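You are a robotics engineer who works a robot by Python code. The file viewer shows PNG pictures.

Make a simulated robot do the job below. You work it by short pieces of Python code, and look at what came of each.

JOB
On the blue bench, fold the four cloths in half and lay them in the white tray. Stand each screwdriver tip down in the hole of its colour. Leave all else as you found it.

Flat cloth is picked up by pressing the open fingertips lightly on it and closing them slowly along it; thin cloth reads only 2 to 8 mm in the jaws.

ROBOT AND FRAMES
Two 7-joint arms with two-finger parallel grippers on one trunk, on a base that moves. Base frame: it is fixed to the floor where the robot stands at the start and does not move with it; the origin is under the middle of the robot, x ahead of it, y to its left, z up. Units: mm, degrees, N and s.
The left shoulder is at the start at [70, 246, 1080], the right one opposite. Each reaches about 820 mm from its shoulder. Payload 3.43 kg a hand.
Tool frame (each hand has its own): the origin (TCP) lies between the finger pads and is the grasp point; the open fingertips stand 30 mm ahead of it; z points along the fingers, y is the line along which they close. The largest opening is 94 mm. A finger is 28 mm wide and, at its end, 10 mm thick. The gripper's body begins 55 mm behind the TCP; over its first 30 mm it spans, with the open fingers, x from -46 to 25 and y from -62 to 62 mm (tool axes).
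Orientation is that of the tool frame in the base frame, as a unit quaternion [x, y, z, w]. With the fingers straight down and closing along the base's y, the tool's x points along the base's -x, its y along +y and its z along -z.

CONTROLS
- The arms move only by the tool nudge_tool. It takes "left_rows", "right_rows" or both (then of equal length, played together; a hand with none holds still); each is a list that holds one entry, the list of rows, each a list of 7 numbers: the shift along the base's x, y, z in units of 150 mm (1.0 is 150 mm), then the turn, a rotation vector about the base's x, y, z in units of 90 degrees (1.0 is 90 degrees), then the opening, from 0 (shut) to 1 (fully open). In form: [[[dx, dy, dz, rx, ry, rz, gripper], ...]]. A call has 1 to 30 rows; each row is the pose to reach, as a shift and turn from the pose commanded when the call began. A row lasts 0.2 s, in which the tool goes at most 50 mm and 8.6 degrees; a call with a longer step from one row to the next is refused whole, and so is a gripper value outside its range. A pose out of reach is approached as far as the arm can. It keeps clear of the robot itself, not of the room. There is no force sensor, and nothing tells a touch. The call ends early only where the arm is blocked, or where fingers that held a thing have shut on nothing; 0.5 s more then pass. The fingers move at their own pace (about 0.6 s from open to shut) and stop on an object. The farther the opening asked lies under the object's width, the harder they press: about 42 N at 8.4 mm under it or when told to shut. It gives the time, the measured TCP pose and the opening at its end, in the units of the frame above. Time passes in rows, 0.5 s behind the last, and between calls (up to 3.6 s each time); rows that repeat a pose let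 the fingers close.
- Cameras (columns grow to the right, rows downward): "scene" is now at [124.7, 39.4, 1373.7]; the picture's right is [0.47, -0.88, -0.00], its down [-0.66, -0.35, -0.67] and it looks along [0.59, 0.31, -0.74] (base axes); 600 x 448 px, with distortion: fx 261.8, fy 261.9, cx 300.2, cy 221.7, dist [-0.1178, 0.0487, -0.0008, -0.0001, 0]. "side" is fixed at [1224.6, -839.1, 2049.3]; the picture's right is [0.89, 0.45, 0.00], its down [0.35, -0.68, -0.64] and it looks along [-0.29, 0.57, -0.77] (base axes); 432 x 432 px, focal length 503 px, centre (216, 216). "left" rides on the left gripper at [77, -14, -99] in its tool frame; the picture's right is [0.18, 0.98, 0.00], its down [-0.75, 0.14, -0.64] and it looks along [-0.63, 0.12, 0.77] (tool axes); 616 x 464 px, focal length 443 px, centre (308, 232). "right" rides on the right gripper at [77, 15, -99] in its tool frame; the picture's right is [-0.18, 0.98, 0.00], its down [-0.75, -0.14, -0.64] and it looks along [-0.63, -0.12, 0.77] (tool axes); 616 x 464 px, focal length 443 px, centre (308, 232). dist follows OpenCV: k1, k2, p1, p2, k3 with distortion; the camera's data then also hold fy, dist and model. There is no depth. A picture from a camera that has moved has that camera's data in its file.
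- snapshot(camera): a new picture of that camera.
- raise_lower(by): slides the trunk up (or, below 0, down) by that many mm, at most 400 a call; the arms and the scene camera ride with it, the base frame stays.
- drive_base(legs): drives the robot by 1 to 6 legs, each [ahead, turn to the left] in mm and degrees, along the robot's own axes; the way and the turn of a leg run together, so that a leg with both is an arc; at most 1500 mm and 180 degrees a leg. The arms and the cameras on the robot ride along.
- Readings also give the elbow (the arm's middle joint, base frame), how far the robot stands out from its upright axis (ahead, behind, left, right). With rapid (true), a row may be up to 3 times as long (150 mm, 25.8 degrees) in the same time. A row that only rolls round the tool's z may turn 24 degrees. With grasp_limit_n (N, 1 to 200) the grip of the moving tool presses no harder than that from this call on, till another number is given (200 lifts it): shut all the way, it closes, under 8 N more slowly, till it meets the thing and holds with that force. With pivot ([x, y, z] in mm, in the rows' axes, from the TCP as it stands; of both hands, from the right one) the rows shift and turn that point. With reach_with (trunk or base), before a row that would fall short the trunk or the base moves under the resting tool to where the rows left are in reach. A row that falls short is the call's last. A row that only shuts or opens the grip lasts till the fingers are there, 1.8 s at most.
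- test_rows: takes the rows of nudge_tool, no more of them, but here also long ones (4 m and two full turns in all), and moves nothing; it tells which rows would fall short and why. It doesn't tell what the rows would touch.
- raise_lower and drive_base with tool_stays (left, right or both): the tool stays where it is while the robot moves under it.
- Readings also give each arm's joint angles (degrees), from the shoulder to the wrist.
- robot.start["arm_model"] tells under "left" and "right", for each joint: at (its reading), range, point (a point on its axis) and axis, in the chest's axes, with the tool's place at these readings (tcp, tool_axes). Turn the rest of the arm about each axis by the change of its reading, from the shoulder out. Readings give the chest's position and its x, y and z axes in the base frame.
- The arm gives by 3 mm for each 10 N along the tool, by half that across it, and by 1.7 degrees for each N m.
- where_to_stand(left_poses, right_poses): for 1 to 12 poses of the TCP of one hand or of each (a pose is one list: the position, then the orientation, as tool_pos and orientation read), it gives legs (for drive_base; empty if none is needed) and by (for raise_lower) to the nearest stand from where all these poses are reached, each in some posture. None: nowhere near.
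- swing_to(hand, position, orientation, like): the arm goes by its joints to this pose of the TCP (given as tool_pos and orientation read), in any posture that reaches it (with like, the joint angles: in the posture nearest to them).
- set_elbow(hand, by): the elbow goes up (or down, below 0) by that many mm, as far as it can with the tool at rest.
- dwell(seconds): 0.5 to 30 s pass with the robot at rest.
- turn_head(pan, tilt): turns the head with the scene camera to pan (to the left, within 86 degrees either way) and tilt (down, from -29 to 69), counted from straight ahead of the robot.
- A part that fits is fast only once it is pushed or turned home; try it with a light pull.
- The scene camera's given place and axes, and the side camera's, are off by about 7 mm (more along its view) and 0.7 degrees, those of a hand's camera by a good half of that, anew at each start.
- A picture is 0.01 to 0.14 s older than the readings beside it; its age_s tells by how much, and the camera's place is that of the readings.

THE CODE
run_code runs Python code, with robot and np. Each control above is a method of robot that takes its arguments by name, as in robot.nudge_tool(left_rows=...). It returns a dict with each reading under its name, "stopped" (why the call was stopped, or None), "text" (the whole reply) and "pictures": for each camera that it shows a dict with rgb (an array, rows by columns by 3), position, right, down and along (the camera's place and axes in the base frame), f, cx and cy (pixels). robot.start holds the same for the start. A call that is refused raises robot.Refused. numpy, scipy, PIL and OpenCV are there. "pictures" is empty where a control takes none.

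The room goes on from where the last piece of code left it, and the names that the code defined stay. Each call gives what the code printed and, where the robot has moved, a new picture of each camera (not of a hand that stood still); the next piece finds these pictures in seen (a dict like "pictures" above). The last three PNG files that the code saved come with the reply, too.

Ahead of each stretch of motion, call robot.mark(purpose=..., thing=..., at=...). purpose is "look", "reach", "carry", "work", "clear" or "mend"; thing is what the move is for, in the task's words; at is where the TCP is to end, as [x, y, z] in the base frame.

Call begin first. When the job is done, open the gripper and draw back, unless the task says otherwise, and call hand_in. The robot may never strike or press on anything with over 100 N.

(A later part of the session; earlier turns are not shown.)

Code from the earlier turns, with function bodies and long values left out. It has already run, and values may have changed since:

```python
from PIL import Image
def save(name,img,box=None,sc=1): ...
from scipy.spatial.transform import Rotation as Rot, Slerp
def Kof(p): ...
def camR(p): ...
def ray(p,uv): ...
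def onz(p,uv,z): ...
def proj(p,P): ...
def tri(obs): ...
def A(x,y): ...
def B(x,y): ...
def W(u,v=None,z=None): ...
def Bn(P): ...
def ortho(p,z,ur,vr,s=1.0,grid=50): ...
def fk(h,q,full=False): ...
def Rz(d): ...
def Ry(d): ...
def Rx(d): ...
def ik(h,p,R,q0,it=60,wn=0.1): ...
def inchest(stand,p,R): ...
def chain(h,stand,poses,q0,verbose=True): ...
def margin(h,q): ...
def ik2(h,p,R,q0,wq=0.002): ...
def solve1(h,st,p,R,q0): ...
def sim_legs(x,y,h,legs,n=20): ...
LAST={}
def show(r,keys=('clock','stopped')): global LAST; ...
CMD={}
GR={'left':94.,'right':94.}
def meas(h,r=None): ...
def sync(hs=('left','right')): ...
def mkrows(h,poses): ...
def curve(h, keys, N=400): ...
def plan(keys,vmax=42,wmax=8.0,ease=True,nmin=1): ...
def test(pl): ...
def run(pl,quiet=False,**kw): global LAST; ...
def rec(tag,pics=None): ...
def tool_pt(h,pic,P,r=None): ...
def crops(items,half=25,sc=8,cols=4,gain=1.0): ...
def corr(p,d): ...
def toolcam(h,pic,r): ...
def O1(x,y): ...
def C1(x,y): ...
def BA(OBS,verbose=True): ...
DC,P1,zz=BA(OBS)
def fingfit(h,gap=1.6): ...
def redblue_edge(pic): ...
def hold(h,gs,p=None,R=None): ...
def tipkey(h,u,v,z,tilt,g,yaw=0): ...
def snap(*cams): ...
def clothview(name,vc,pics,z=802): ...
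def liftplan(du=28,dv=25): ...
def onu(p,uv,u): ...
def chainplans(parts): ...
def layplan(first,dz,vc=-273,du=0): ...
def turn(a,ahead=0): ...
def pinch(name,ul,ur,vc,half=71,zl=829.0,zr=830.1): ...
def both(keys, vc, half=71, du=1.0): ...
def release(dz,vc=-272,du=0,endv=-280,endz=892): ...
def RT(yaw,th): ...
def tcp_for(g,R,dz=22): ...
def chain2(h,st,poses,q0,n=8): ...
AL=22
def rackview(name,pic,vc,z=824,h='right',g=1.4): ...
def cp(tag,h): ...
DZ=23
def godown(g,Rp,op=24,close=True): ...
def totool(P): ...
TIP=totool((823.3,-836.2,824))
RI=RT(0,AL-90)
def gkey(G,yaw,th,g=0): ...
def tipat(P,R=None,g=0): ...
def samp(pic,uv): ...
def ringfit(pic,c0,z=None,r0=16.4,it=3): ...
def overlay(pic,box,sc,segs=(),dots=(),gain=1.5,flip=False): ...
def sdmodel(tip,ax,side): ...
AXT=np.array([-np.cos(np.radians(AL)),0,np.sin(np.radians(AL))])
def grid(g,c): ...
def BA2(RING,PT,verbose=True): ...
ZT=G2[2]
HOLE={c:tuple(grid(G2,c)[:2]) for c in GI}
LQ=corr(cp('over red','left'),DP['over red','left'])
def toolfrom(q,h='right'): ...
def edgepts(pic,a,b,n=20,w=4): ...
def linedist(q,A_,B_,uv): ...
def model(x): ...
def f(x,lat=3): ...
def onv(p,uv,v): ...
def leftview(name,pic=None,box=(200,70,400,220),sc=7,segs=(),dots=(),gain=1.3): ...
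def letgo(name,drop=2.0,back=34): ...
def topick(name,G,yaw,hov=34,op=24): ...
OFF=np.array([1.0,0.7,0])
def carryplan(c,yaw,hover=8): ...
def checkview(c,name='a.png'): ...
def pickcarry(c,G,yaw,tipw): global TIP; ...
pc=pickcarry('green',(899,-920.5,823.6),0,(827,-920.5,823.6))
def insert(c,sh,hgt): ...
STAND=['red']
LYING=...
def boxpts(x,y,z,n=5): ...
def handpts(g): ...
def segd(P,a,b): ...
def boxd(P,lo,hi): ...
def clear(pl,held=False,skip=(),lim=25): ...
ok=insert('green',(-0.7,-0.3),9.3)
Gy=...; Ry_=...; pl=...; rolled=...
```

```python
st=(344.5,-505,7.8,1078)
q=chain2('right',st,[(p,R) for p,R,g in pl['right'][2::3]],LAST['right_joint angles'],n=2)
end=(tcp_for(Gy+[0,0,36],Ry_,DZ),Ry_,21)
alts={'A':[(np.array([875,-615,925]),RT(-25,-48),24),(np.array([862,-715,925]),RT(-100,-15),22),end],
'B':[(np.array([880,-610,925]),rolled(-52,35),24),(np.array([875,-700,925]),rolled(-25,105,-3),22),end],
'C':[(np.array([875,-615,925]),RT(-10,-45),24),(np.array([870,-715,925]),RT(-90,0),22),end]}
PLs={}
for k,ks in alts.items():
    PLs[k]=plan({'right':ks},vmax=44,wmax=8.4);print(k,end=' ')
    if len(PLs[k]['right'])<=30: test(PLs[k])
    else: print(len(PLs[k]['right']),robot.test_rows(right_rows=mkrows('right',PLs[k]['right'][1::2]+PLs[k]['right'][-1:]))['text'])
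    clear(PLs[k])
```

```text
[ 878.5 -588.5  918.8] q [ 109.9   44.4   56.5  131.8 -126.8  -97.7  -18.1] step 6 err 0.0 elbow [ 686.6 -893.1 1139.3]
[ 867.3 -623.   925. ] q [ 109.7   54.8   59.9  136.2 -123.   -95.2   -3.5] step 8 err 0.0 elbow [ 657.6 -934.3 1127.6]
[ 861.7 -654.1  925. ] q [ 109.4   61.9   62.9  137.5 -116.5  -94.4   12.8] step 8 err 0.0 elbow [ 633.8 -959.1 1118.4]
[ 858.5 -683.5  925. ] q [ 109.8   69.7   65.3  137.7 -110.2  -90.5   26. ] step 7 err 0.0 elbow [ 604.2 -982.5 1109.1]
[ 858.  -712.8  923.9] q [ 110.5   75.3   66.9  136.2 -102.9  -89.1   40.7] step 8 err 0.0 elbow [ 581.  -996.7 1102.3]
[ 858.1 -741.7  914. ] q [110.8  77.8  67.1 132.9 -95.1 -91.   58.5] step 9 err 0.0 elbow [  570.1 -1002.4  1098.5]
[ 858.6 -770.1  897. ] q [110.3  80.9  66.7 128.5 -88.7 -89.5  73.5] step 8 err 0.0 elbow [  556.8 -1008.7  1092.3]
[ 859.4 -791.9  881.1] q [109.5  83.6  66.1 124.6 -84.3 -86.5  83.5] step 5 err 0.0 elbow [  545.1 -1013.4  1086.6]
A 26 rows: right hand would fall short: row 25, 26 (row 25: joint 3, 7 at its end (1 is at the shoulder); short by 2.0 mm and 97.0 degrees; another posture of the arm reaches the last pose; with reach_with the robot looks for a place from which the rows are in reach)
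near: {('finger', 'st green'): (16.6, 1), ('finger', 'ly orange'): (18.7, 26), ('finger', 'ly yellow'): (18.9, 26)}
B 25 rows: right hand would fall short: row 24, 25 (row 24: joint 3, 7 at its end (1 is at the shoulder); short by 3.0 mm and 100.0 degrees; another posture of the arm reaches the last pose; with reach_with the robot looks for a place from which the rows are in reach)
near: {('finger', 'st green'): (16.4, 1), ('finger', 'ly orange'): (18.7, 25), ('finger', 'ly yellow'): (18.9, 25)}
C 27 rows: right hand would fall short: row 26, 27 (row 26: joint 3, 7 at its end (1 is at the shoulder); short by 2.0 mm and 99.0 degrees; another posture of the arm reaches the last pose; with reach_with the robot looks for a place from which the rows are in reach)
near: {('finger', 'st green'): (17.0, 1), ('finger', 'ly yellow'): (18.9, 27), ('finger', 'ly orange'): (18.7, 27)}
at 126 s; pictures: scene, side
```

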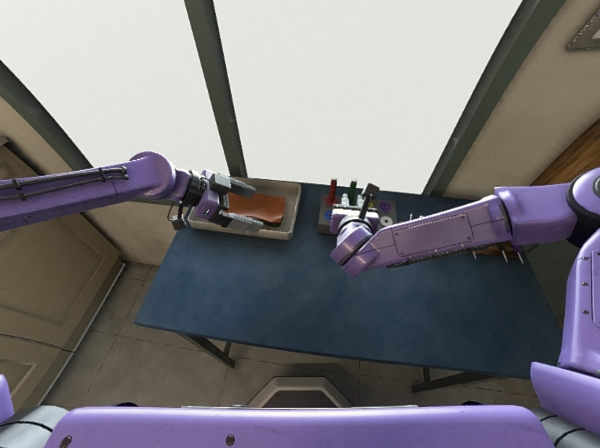

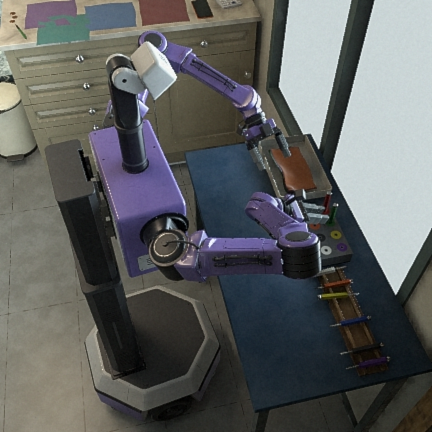

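```python
def mkrows(h,poses):
    p0,R0_=CMD[h];rows=[];prev=np.zeros(3)
    for p,R,g in poses:
        rv=Rot.from_matrix(R@R0_.T).as_rotvec(degrees=True);n=np.linalg.norm(rv)
        if n>1e-6:
            alt=rv*(1-360/n)
            if np.linalg.norm(alt-prev)<np.linalg.norm(rv-prev): rv=alt
        prev=rv
        rows.append([*map(float,W(np.array(p)-p0)/150),*map(float,W(rv)/90),float(np.clip(g/94,0,1))])
    return [rows]
t=test(pl)
if 'every row' in t['text']:
    robot.mark(purpose='reach',thing='yellow screwdriver',at=W(tcp_for(Gy,Ry_,DZ)).tolist())
    r=run(pl)
    pc=snap('left','right');rec('hover yellow sd',pc)
    rackview('a.png',pc['right'],-780,823.6)
```

```text
24 rows: every row is in reach
t 131.1 stopped None | base [588.4, -162.0, 48.1] chest [589.6, -162.4, 1078.9]
   left uvz [ 826.  -318.1  935.4] zax [0.292, -0.705, -0.646] xax [-0.243, 0.598, -0.763] w 92.5 q [124.0, 56.1, 46.9, 112.7, -25.5, -36.9, -47.8]
   right uvz [ 859.4 -792.5  880.9] zax [0.376, -0.044, -0.925] xax [-0.92, 0.101, -0.379] w 21.6 q [108.9, 83.9, 66.5, 124.8, -84.7, -86.6, 83.6]
   dev right [-0.1 -0.7 -0.2] [-0.2 -0.2 -0. ]
at 131 s; pictures: scene, right, side, a.png
```

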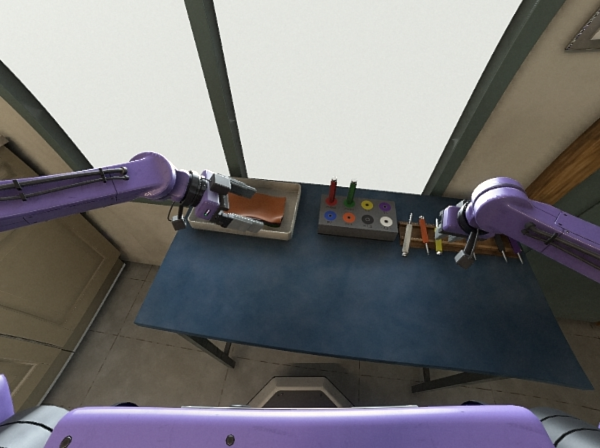

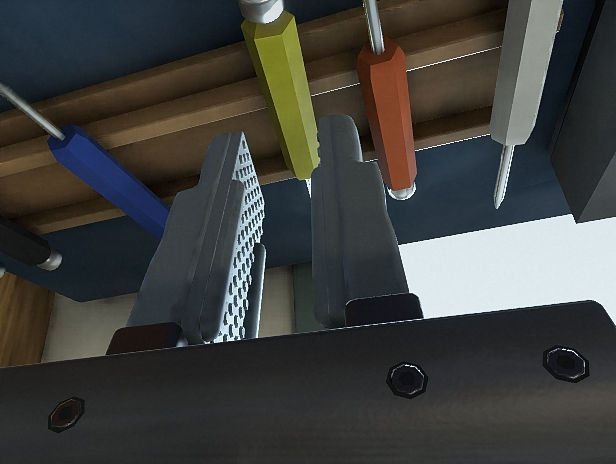

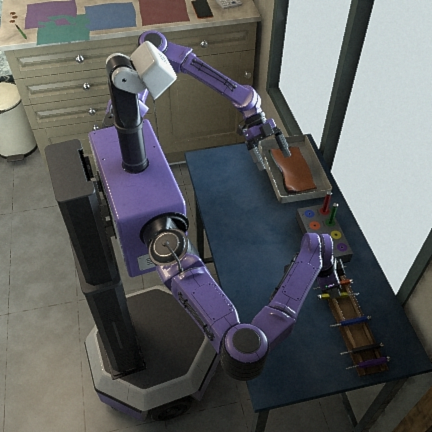

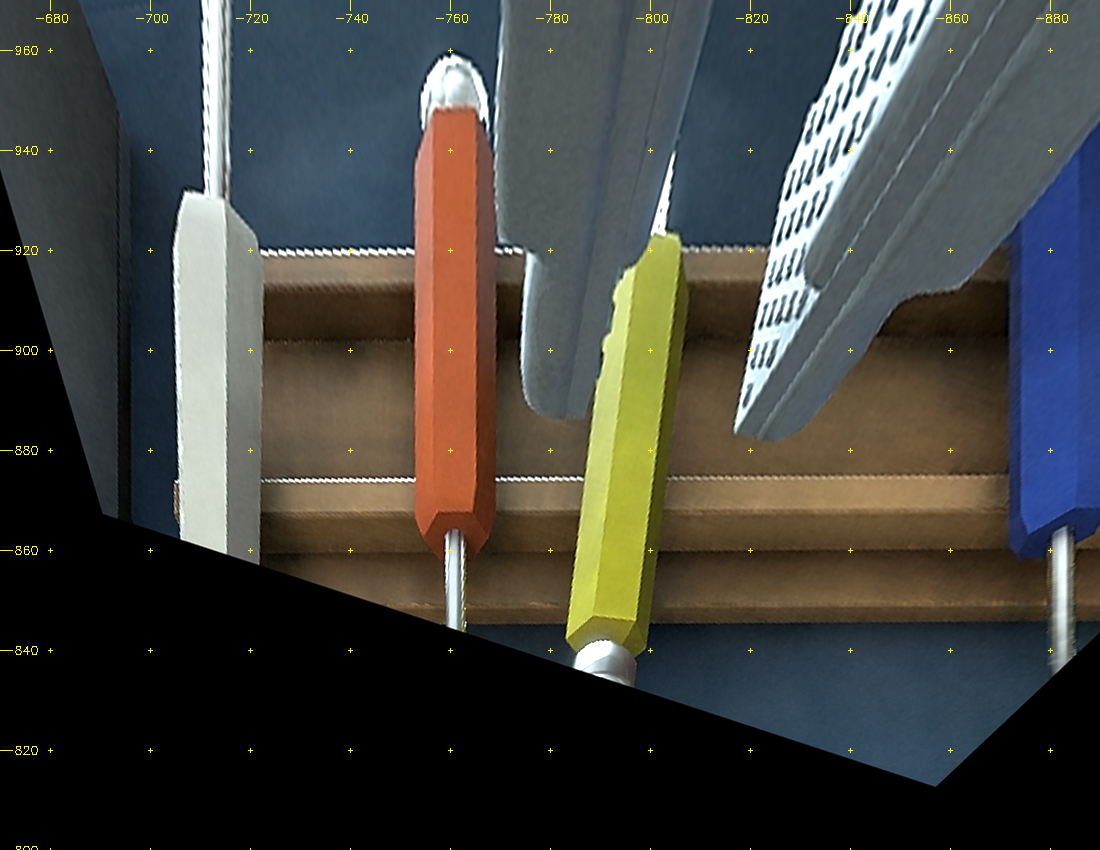

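```python
Ry_=RT(173.2,AL)
r=godown((868,-794.3,823.6),Ry_,op=21)
pc=snap('right');rec('grasp yellow sd',pc)
TIP=totool((947.6,-803.6,823.1));print(TIP);TIP[1]=0
def carryrev(c,mid,hover=8):
    p,R=CMD['right'];end=tipat(np.array([*HOLE[c],ZT+hover])+OFF)
    return plan({'right':[(p+[0,0,30],R,0)]+mid+[(end[0]+[-2,-3,11],RI,0),end]},vmax=42,wmax=8.4)
pl=carryrev('yellow',[(np.array([868,-745,930]),rolled(-43,110,-3),0),(np.array([900,-665,957]),rolled(-60,38),0)])
clear(pl,held=True,skip=('yellow',));print(len(pl['right']))
print(np.array([p+R@TIP for p,R,g in pl['right'][1::2]]))
t=test(pl)
```

```text
dev at grasp [ 0.4 -0.7  0.3] None
t 133.1 stopped None | base [588.4, -162.0, 48.1] chest [589.6, -162.4, 1078.9]
   left uvz [ 826.  -318.1  935.4] zax [0.292, -0.705, -0.646] xax [-0.243, 0.598, -0.763] w 92.5 q [124.0, 56.1, 46.9, 112.7, -25.5, -36.9, -47.8]
   right uvz [ 859.8 -793.5  845. ] zax [0.373, -0.047, -0.926] xax [-0.92, 0.109, -0.376] w 14.7 q [105.7, 82.9, 63.3, 123.7, -91.3, -80.6, 84.0]
   dev right [ 0.3 -0.7  0.1] [-0.2 -0.1 -0. ]
[-73.6   0.5  53.5]
near: {('finger', 'bench'): (21.3, 1), ('finger', 'rack'): (5.3, 1), ('finger', 'ly orange'): (7.0, 1), ('sd', 'bench'): (24.3, 1), ('sd', 'rack'): (8.3, 1), ('sd', 'ly orange'): (14.9, 1), ('sd', 'block'): (6.0, 25), ('finger', 'st green'): (16.3, 25)}
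25
[[ 948.4 -795.6  864.9]
 [ 948.9 -770.6  887.4]
 [ 945.5 -740.9  900. ]
 [ 938.5 -710.4  905.8]
 [ 928.4 -682.8  907.8]
 [ 920.5 -663.7  904.6]
 [ 915.6 -648.   899.6]
 [ 913.6 -635.2  893.4]
 [ 914.7 -625.2  886. ]
 [ 920.1 -618.5  877. ]
 [ 933.3 -612.6  869.1]
 [ 950.9 -607.6  863.4]]
25 rows: every row is in reach
at 133 s; pictures: scene, right, side
```

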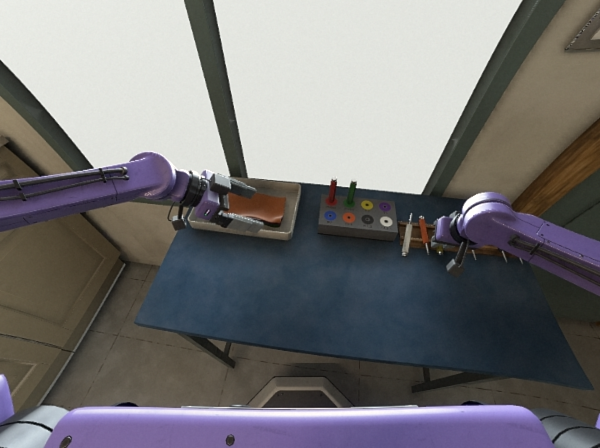

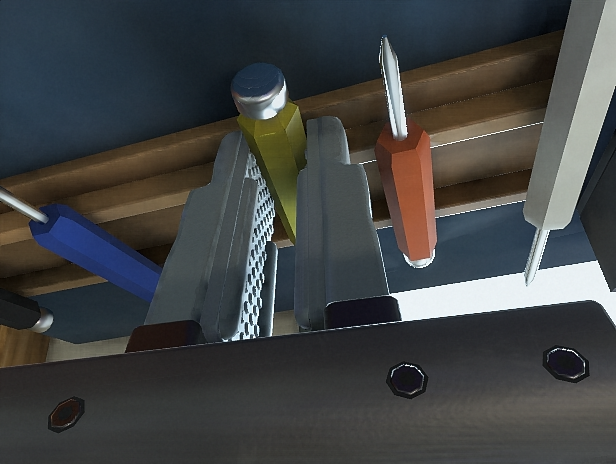

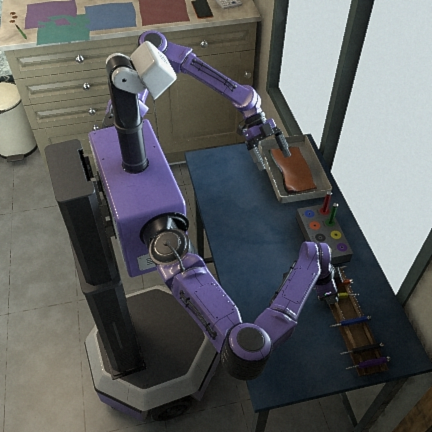

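```python
LYING.pop('yellow')
robot.mark(purpose='carry',thing='yellow screwdriver to the yellow hole',at=W(tipat((*HOLE['yellow'],ZT-33))[0]).tolist())
r=run(pl);pc=checkview('yellow')
```

```text
t 138.9 stopped None | base [588.4, -162.0, 48.1] chest [589.7, -162.3, 1079.4]
   left uvz [ 826.1 -318.1  935.4] zax [0.292, -0.705, -0.646] xax [-0.243, 0.598, -0.763] w 92.5 q [123.9, 56.1, 46.9, 112.7, -25.5, -36.8, -47.9]
   right uvz [ 931.5 -604.5  940.8] zax [0.926, 0.001, -0.377] xax [0.377, -0.001, 0.926] w 14.5 q [108.5, 48.4, 58.8, 125.2, -135.6, -88.6, -47.2]
   dev right [-0.  -0.   0.2] [0.1 0.1 0.1]
tip by reading [ 953.3 -604.4  852.4] hole [ 952.5 -605.2  844.3]
ring purple [0.26, -0.77] 90
at 139 s; pictures: scene, right, side, a.png
```

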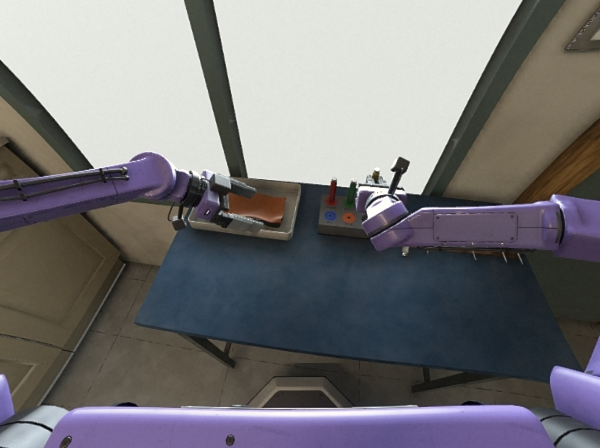

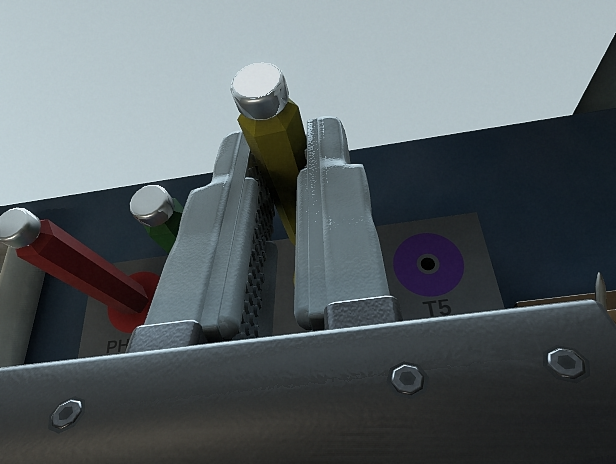

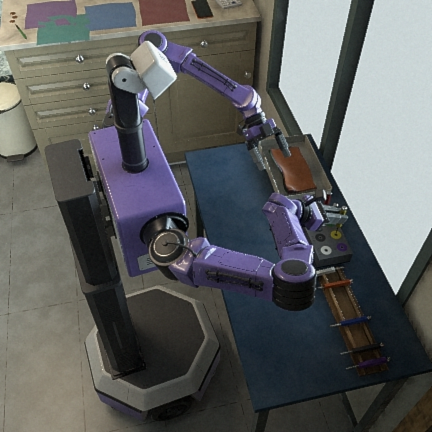

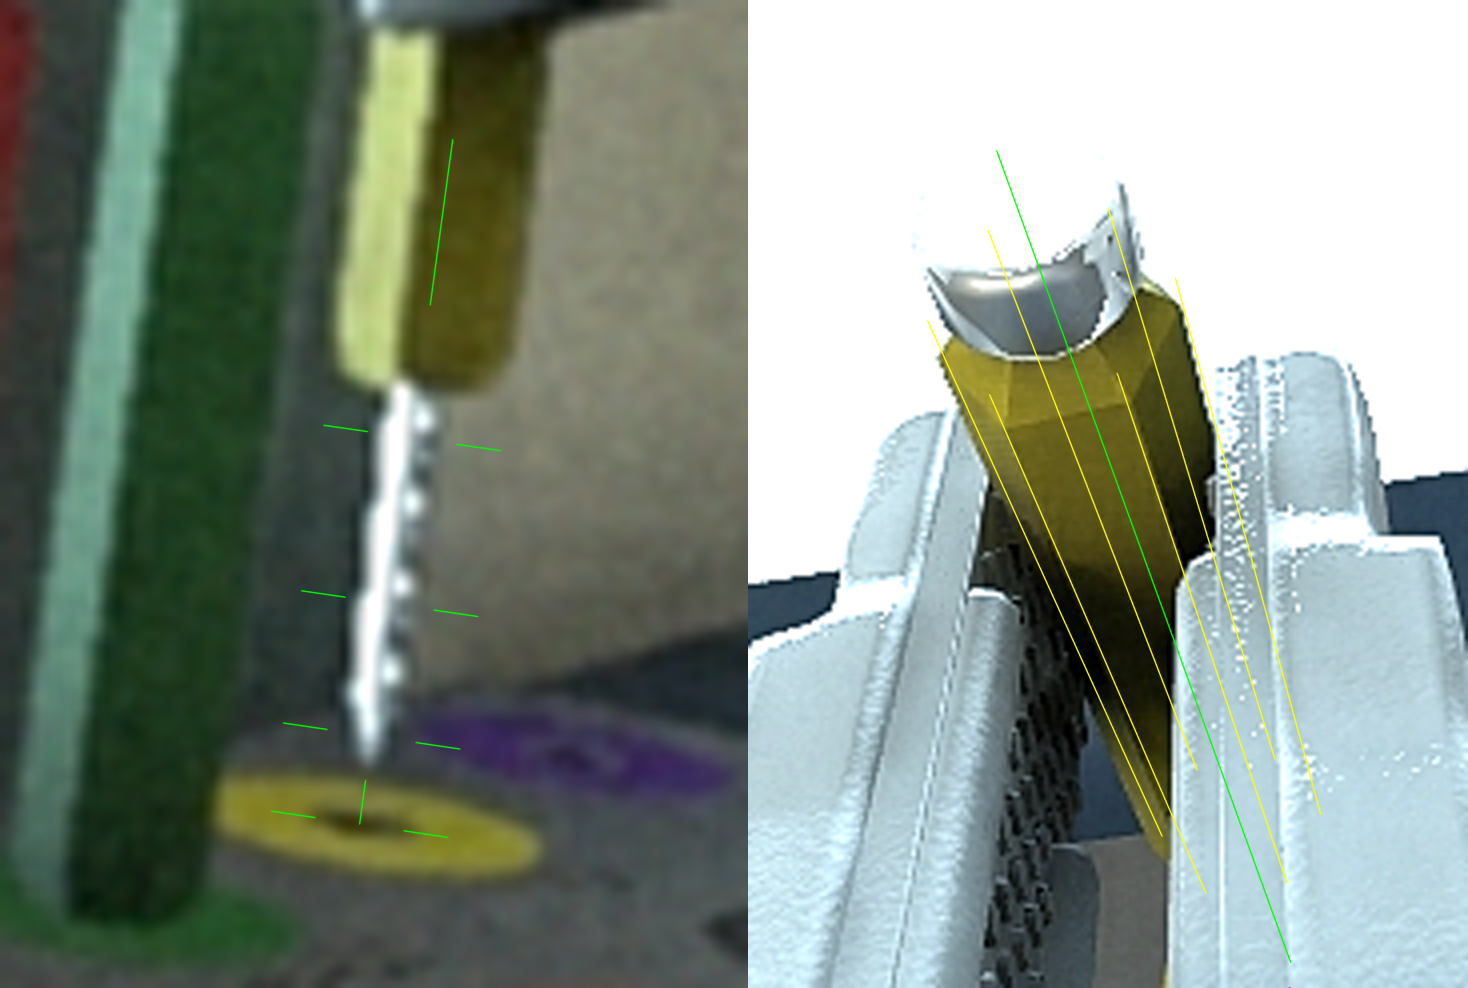

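```python
def topick(name,G,yaw,hov=34,op=24):
    p,R=CMD['right'];G0=p+DZ*R[:,2];f=lambda s:G0[1]+(G[1]-G0[1])*s
    ks=[gkey((G0[0]-6,f(0.2),max(G0[2]+14,912)),0,-54,op),gkey((0.35*G0[0]+0.65*G[0]-10,f(0.72),910),yaw*.6,-8,op),gkey((G[0],G[1],G[2]+hov),yaw,AL,op)]
    pl=plan({'right':ks},vmax=44);clear(pl);t=test(pl)
    if 'every row' in t['text']:
        robot.mark(purpose='reach',thing=name+' screwdriver',at=W(tcp_for(G,RT(yaw,AL),DZ)).tolist())
        return run(pl)
ok=insert('yellow',(0.1,-0.4),5.6)
if ok:
    r=letgo('yellow',drop=0);STAND.append('yellow')
    r=topick('purple',(899,-1000.8,823.6),0)
    pc=snap('left','right');rec('hover purple sd',pc)
    rackview('a.png',pc['right'],-960,823.6);q=leftview('b.png',pc['left'],box=(200,70,400,240),sc=5)
```

```text
dev 5 mm in [ 0.6 -0.6  0.1]
dev down [ 0.4 -0.6  0.5]
t 142.9 stopped None | base [588.4, -162.0, 48.1] chest [589.5, -162.3, 1077.4]
   left uvz [ 826.  -318.1  935.6] zax [0.291, -0.705, -0.646] xax [-0.242, 0.599, -0.763] w 92.5 q [124.2, 56.1, 46.9, 112.7, -25.4, -37.1, -47.7]
   right uvz [ 897.5 -605.4  910.6] zax [0.927, 0.003, -0.376] xax [0.376, -0.002, 0.927] w 24.6 q [105.3, 48.8, 56.4, 130.2, -138.4, -95.0, -40.4]
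   dev right [-0.  -0.5  0.1] [0.1 0.1 0.1]
near: {('finger', 'st yellow'): (14.7, 1), ('cam', 'wall'): (4.3, 13), ('finger', 'ly purple'): (17.8, 13), ('finger', 'ly black'): (20.2, 13), ('body', 'wall'): (22.5, 13)}
13 rows: every row is in reach
t 146.0 stopped None | base [588.4, -162.0, 48.1] chest [589.5, -162.6, 1080.1]
   left uvz [ 825.6 -318.5  935.5] zax [0.291, -0.705, -0.646] xax [-0.242, 0.599, -0.763] w 92.5 q [123.9, 56.0, 46.9, 112.8, -25.6, -36.7, -47.9]
   right uvz [  907.1 -1001.1   878.9] zax [-0.375, -0.001, -0.927] xax [0.927, 0.002, -0.375] w 24.6 q [108.3, 56.2, 47.8, 49.3, -24.0, -122.8, -143.2]
   dev right [-0.5 -0.3 -0. ] [-0.   0.   0.1]
at 146 s; pictures: scene, right, side, a.png, b.png
```

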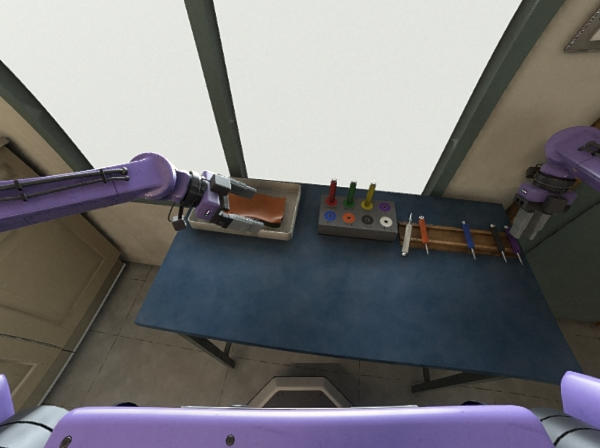

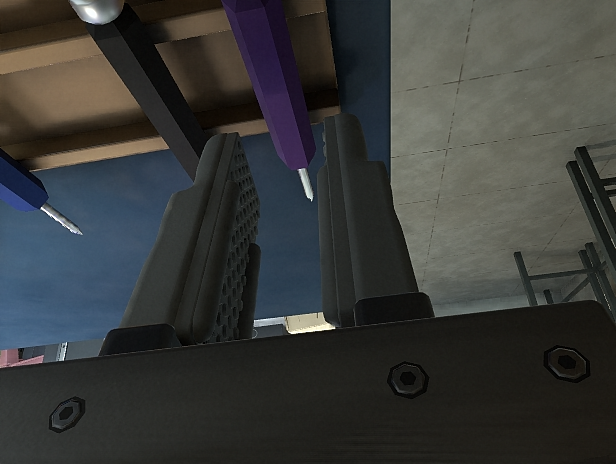

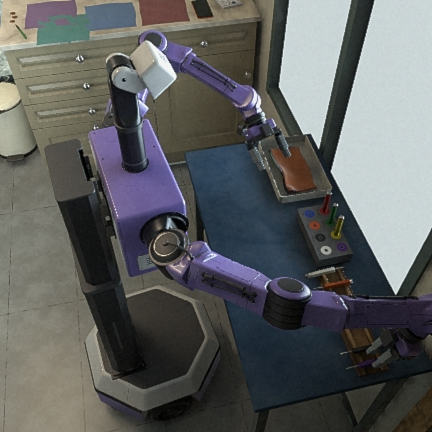

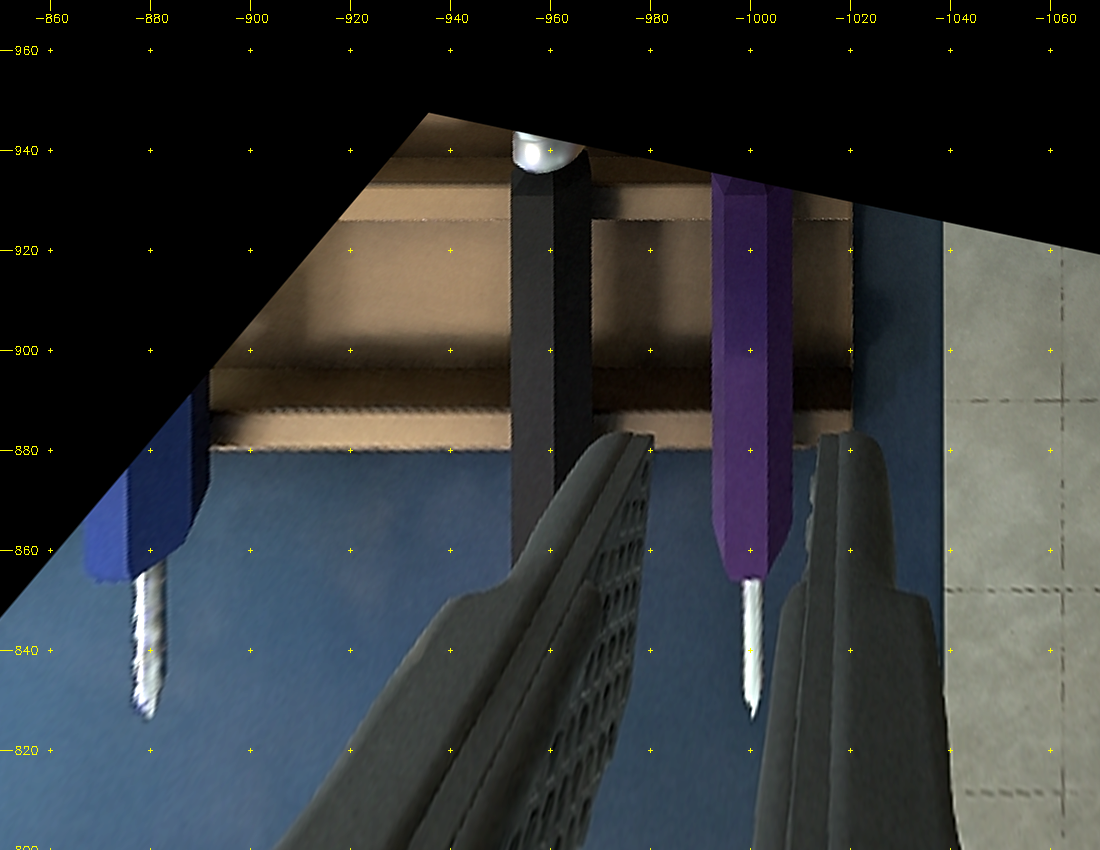

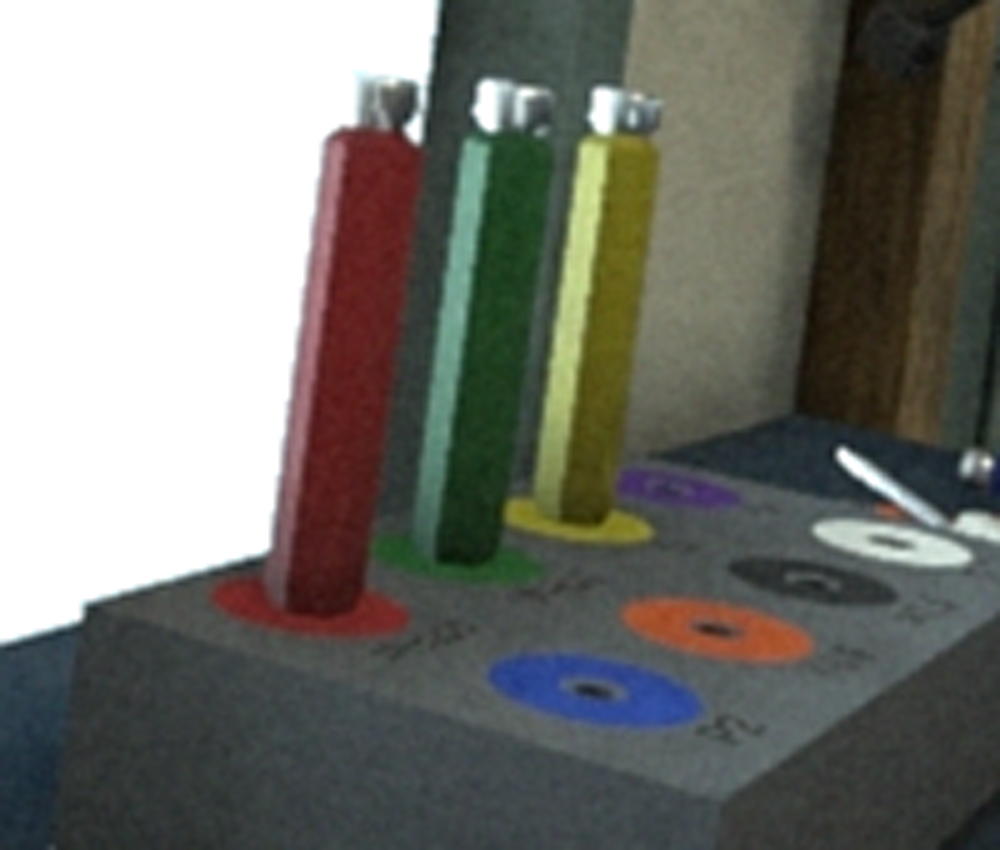

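```python
OFF=np.array([0.7,0.4,0])
def pickcarry(c,G,yaw,tipw):
    global TIP
    r=godown(G,RT(yaw,AL))
    if not 11<LAST['right_gripper_width']<17: print('grip?');return
    TIP=totool(tipw);print('tip in tool',TIP);TIP[1]=0;LYING.pop(c)
    pl=carryplan(c,yaw,hover=7);clear(pl,held=True,lim=15);t=test(pl)
    if 'every row' in t['text']:
        robot.mark(purpose='carry',thing=c+' screwdriver to the '+c+' hole',at=W(tipat((*HOLE[c],ZT-33))[0]).tolist())
        run(pl);return checkview(c)
pc=pickcarry('purple',(898,-1000.5,823.6),0,(827,-1000.5,823.6))
```

```text
dev at grasp [ 0.5 -0.6  0.1] None
t 148.3 stopped None | base [588.4, -162.0, 48.1] chest [589.6, -162.4, 1078.4]
   left uvz [ 825.8 -318.4  935.4] zax [0.292, -0.705, -0.646] xax [-0.243, 0.598, -0.763] w 92.5 q [124.1, 56.1, 46.9, 112.8, -25.5, -36.9, -47.7]
   right uvz [  906.9 -1001.2   844.7] zax [-0.373, -0.002, -0.928] xax [0.928, 0.002, -0.373] w 14.5 q [103.2, 56.1, 49.9, 48.6, -27.1, -117.8, -146.1]
   dev right [-0.1 -0.9 -0.2] [-0.1 -0.1  0.1]
tip in tool [-66.3  -0.9  49.4]
near: {('finger', 'rack'): (5.1, 1), ('finger', 'ly black'): (12.4, 1), ('cam', 'wall'): (5.0, 1), ('sd', 'rack'): (9.2, 1), ('sd', 'block'): (5.0, 14)}
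14 rows: every row is in reach
t 151.7 stopped None | base [588.4, -162.1, 48.1] chest [589.7, -162.5, 1080.1]
   left uvz [ 825.8 -318.5  935.5] zax [0.291, -0.705, -0.646] xax [-0.242, 0.599, -0.763] w 92.5 q [123.9, 56.0, 46.9, 112.8, -25.6, -36.7, -47.9]
   right uvz [ 932.7 -653.   931.5] zax [0.927, 0.001, -0.374] xax [0.374, -0.003, 0.927] w 14.5 q [110.4, 57.9, 54.0, 127.9, -143.0, -81.6, -51.3]
   dev right [0.1 0.  0.3] [ 0.2 -0.   0. ]
tip by reading [ 953.7 -652.7  851.6] hole [ 952.9 -653.4  844.3]
ring red [-0.1, 0.48] 68
at 152 s; pictures: scene, right, side, a.png
```

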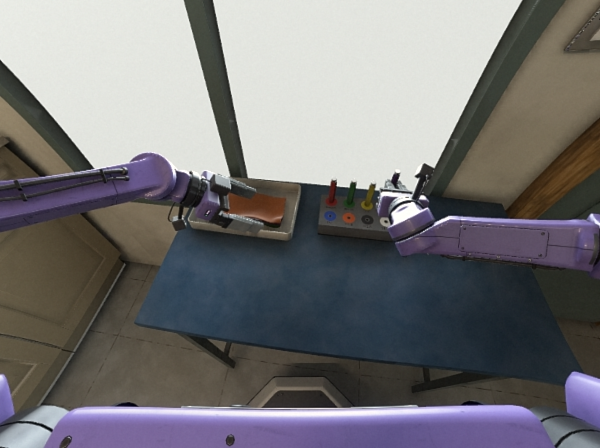

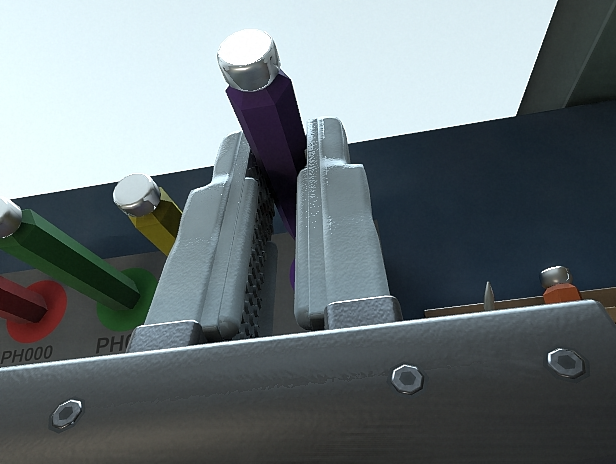

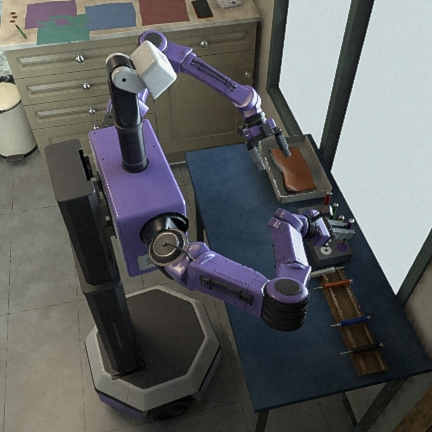

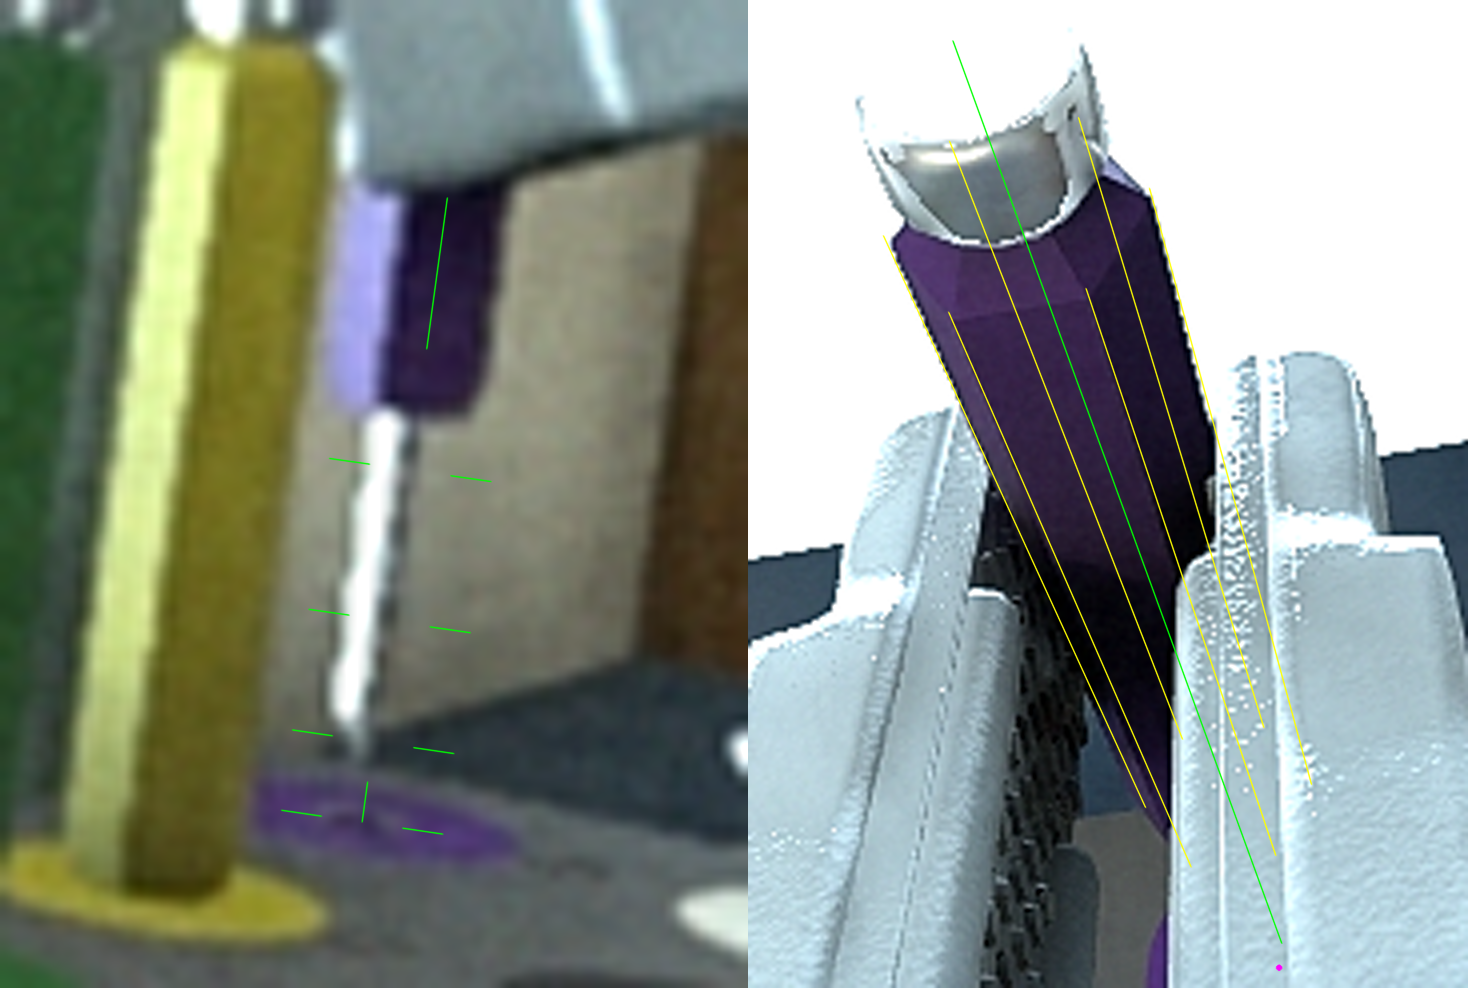

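```python
ok=insert('purple',(-1.1,-0.2),6.3)
if ok:
    r=letgo('purple',drop=0);STAND.append('purple')
    r=topick('blue',(898,-880.2,823.6),0)
    pc=snap('left','right');rec('hover blue sd',pc)
    rackview('a.png',pc['right'],-880,823.6);q=leftview('b.png',pc['left'],box=(200,70,400,240),sc=5)
```

```text
dev 5 mm in [ 0.1 -0.3  0. ]
dev down [-0.2 -0.4  0.1]
t 155.9 stopped None | base [588.4, -162.0, 48.1] chest [589.7, -162.3, 1077.5]
   left uvz [ 826.  -318.3  935.4] zax [0.292, -0.705, -0.646] xax [-0.243, 0.598, -0.763] w 92.5 q [124.3, 56.1, 46.9, 112.8, -25.5, -37.0, -47.6]
   right uvz [ 898.1 -654.   900.5] zax [0.927, 0.0, -0.376] xax [0.376, -0.002, 0.927] w 24.6 q [106.7, 59.2, 51.7, 133.1, -147.2, -87.6, -45.5]
   dev right [ 0.5 -0.8  0.1] [ 0.1  0.1 -0. ]
near: {('finger', 'st purple'): (15.3, 1), ('cam', 'wall'): (5.3, 13), ('finger', 'ly blue'): (17.7, 13), ('body', 'wall'): (23.5, 13)}
13 rows: every row is in reach
t 159.0 stopped None | base [588.4, -162.0, 48.1] chest [589.5, -162.6, 1078.5]
   left uvz [ 825.6 -318.5  935.6] zax [0.291, -0.705, -0.646] xax [-0.242, 0.599, -0.763] w 92.5 q [124.1, 56.1, 46.9, 112.8, -25.5, -36.9, -47.7]
   right uvz [ 907.  -880.9  879.1] zax [-0.372, 0.001, -0.928] xax [0.928, -0.002, -0.372] w 24.6 q [113.9, 53.9, 46.7, 68.7, -23.1, -117.3, -126.8]
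   dev right [ 0.4 -0.7  0.2] [ 0.  -0.1 -0.1]
at 159 s; pictures: scene, right, side, a.png, b.png
```

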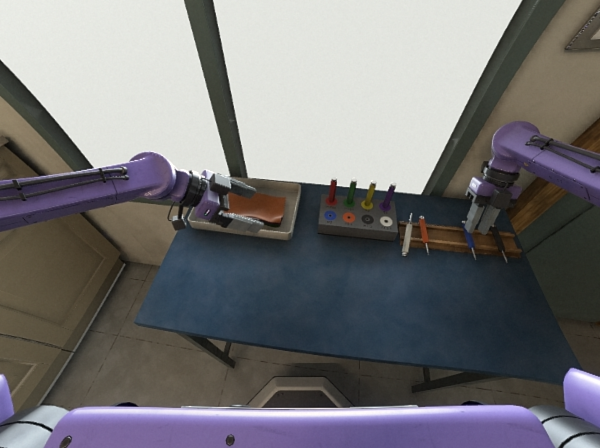

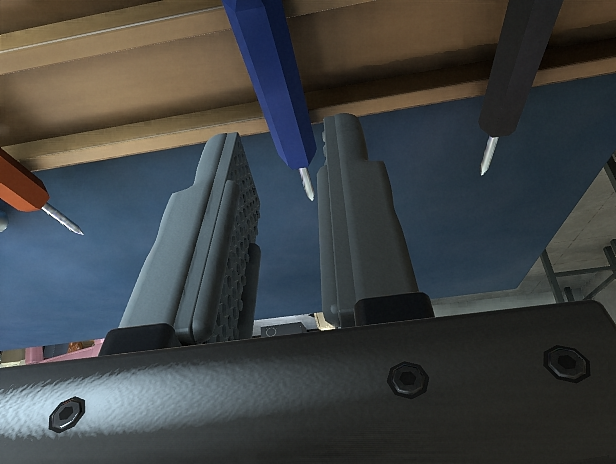

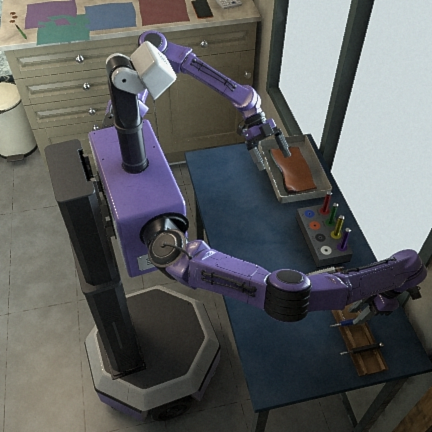

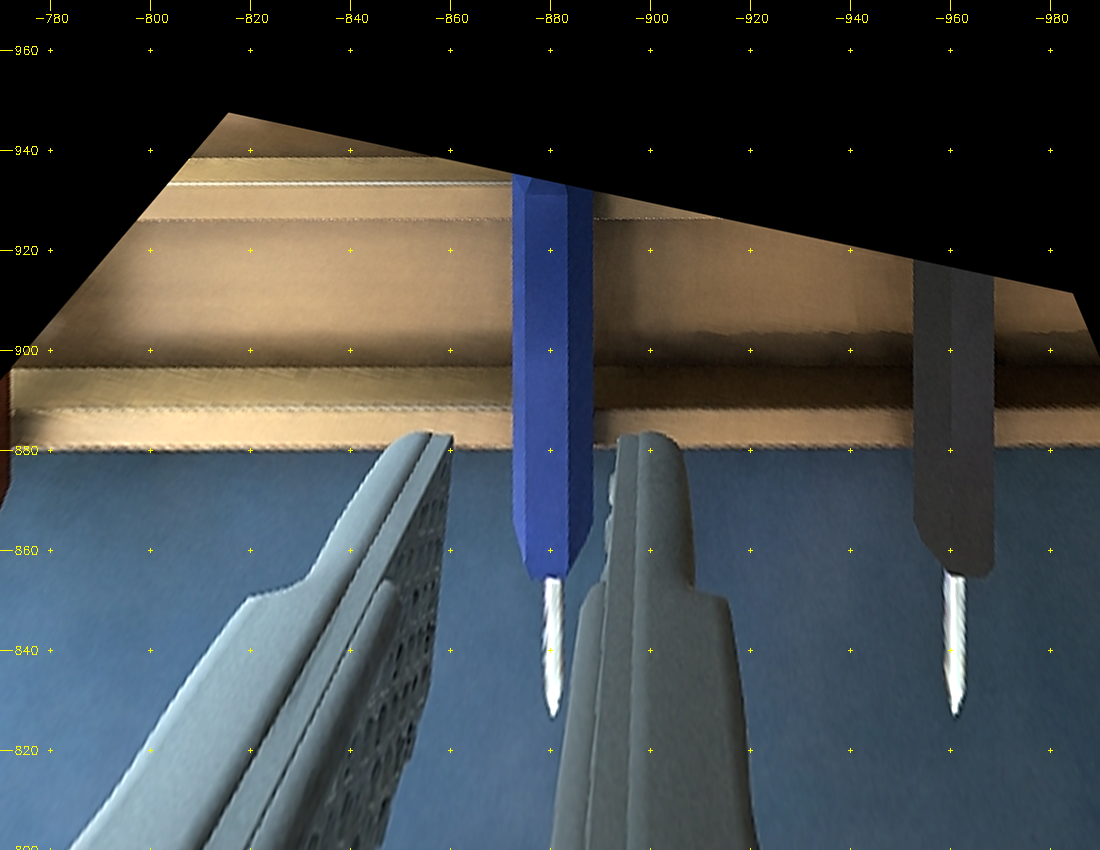

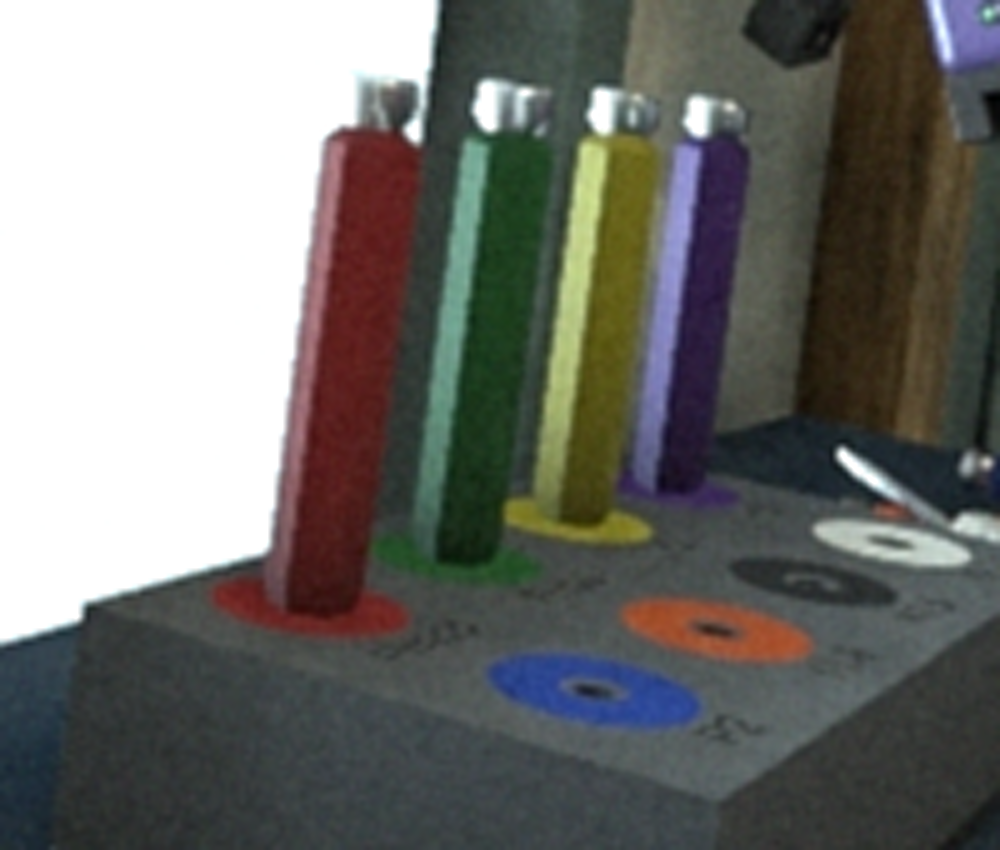

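```python
OFF=np.array([0.1,0.3,0])
pc=pickcarry('blue',(898,-880.5,823.6),0,(826.6,-880.5,823.6))
```

```text
dev at grasp [ 0.1 -0.   0.2] None
t 161.4 stopped None | base [588.4, -162.0, 48.1] chest [589.6, -162.4, 1078.5]
   left uvz [ 825.8 -318.4  935.4] zax [0.292, -0.705, -0.646] xax [-0.243, 0.598, -0.763] w 92.5 q [124.1, 56.1, 46.9, 112.8, -25.5, -36.9, -47.8]
   right uvz [ 906.8 -880.2  844.9] zax [-0.372, 0.001, -0.928] xax [0.928, -0.002, -0.372] w 14.7 q [109.8, 53.4, 46.9, 68.0, -26.4, -111.6, -130.2]
   dev right [ 0.5 -0.2 -0. ] [ 0.  -0.1 -0.1]
tip in tool [-66.5   0.5  49.6]
near: {('finger', 'rack'): (5.2, 1), ('cam', 'wall'): (5.6, 1), ('sd', 'rack'): (9.2, 1), ('sd', 'block'): (5.0, 14)}
14 rows: every row is in reach
t 164.8 stopped None | base [588.4, -162.1, 48.1] chest [589.7, -162.3, 1078.5]
   left uvz [ 825.8 -318.4  935.4] zax [0.292, -0.705, -0.646] xax [-0.243, 0.598, -0.763] w 92.5 q [124.1, 56.1, 46.9, 112.8, -25.5, -36.9, -47.7]
   right uvz [ 881.  -509.3  931.5] zax [0.927, 0.005, -0.375] xax [0.375, -0.005, 0.927] w 14.5 q [114.7, 23.5, 54.8, 122.9, -118.1, -102.0, -25.3]
   dev right [ 0.4 -0.5 -0. ] [0.4 0.  0.1]
tip by reading [ 902.1 -508.7  851.2] hole [ 901.6 -509.1  844.3]
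ring green [0.86, -0.07] 75
ring yellow [0.91, -0.33] 76
ring purple [0.74, -0.53] 44
ring orange [0.56, -0.12] 90
ring black [0.63, -0.3] 88
at 165 s; pictures: scene, right, side, a.png
```

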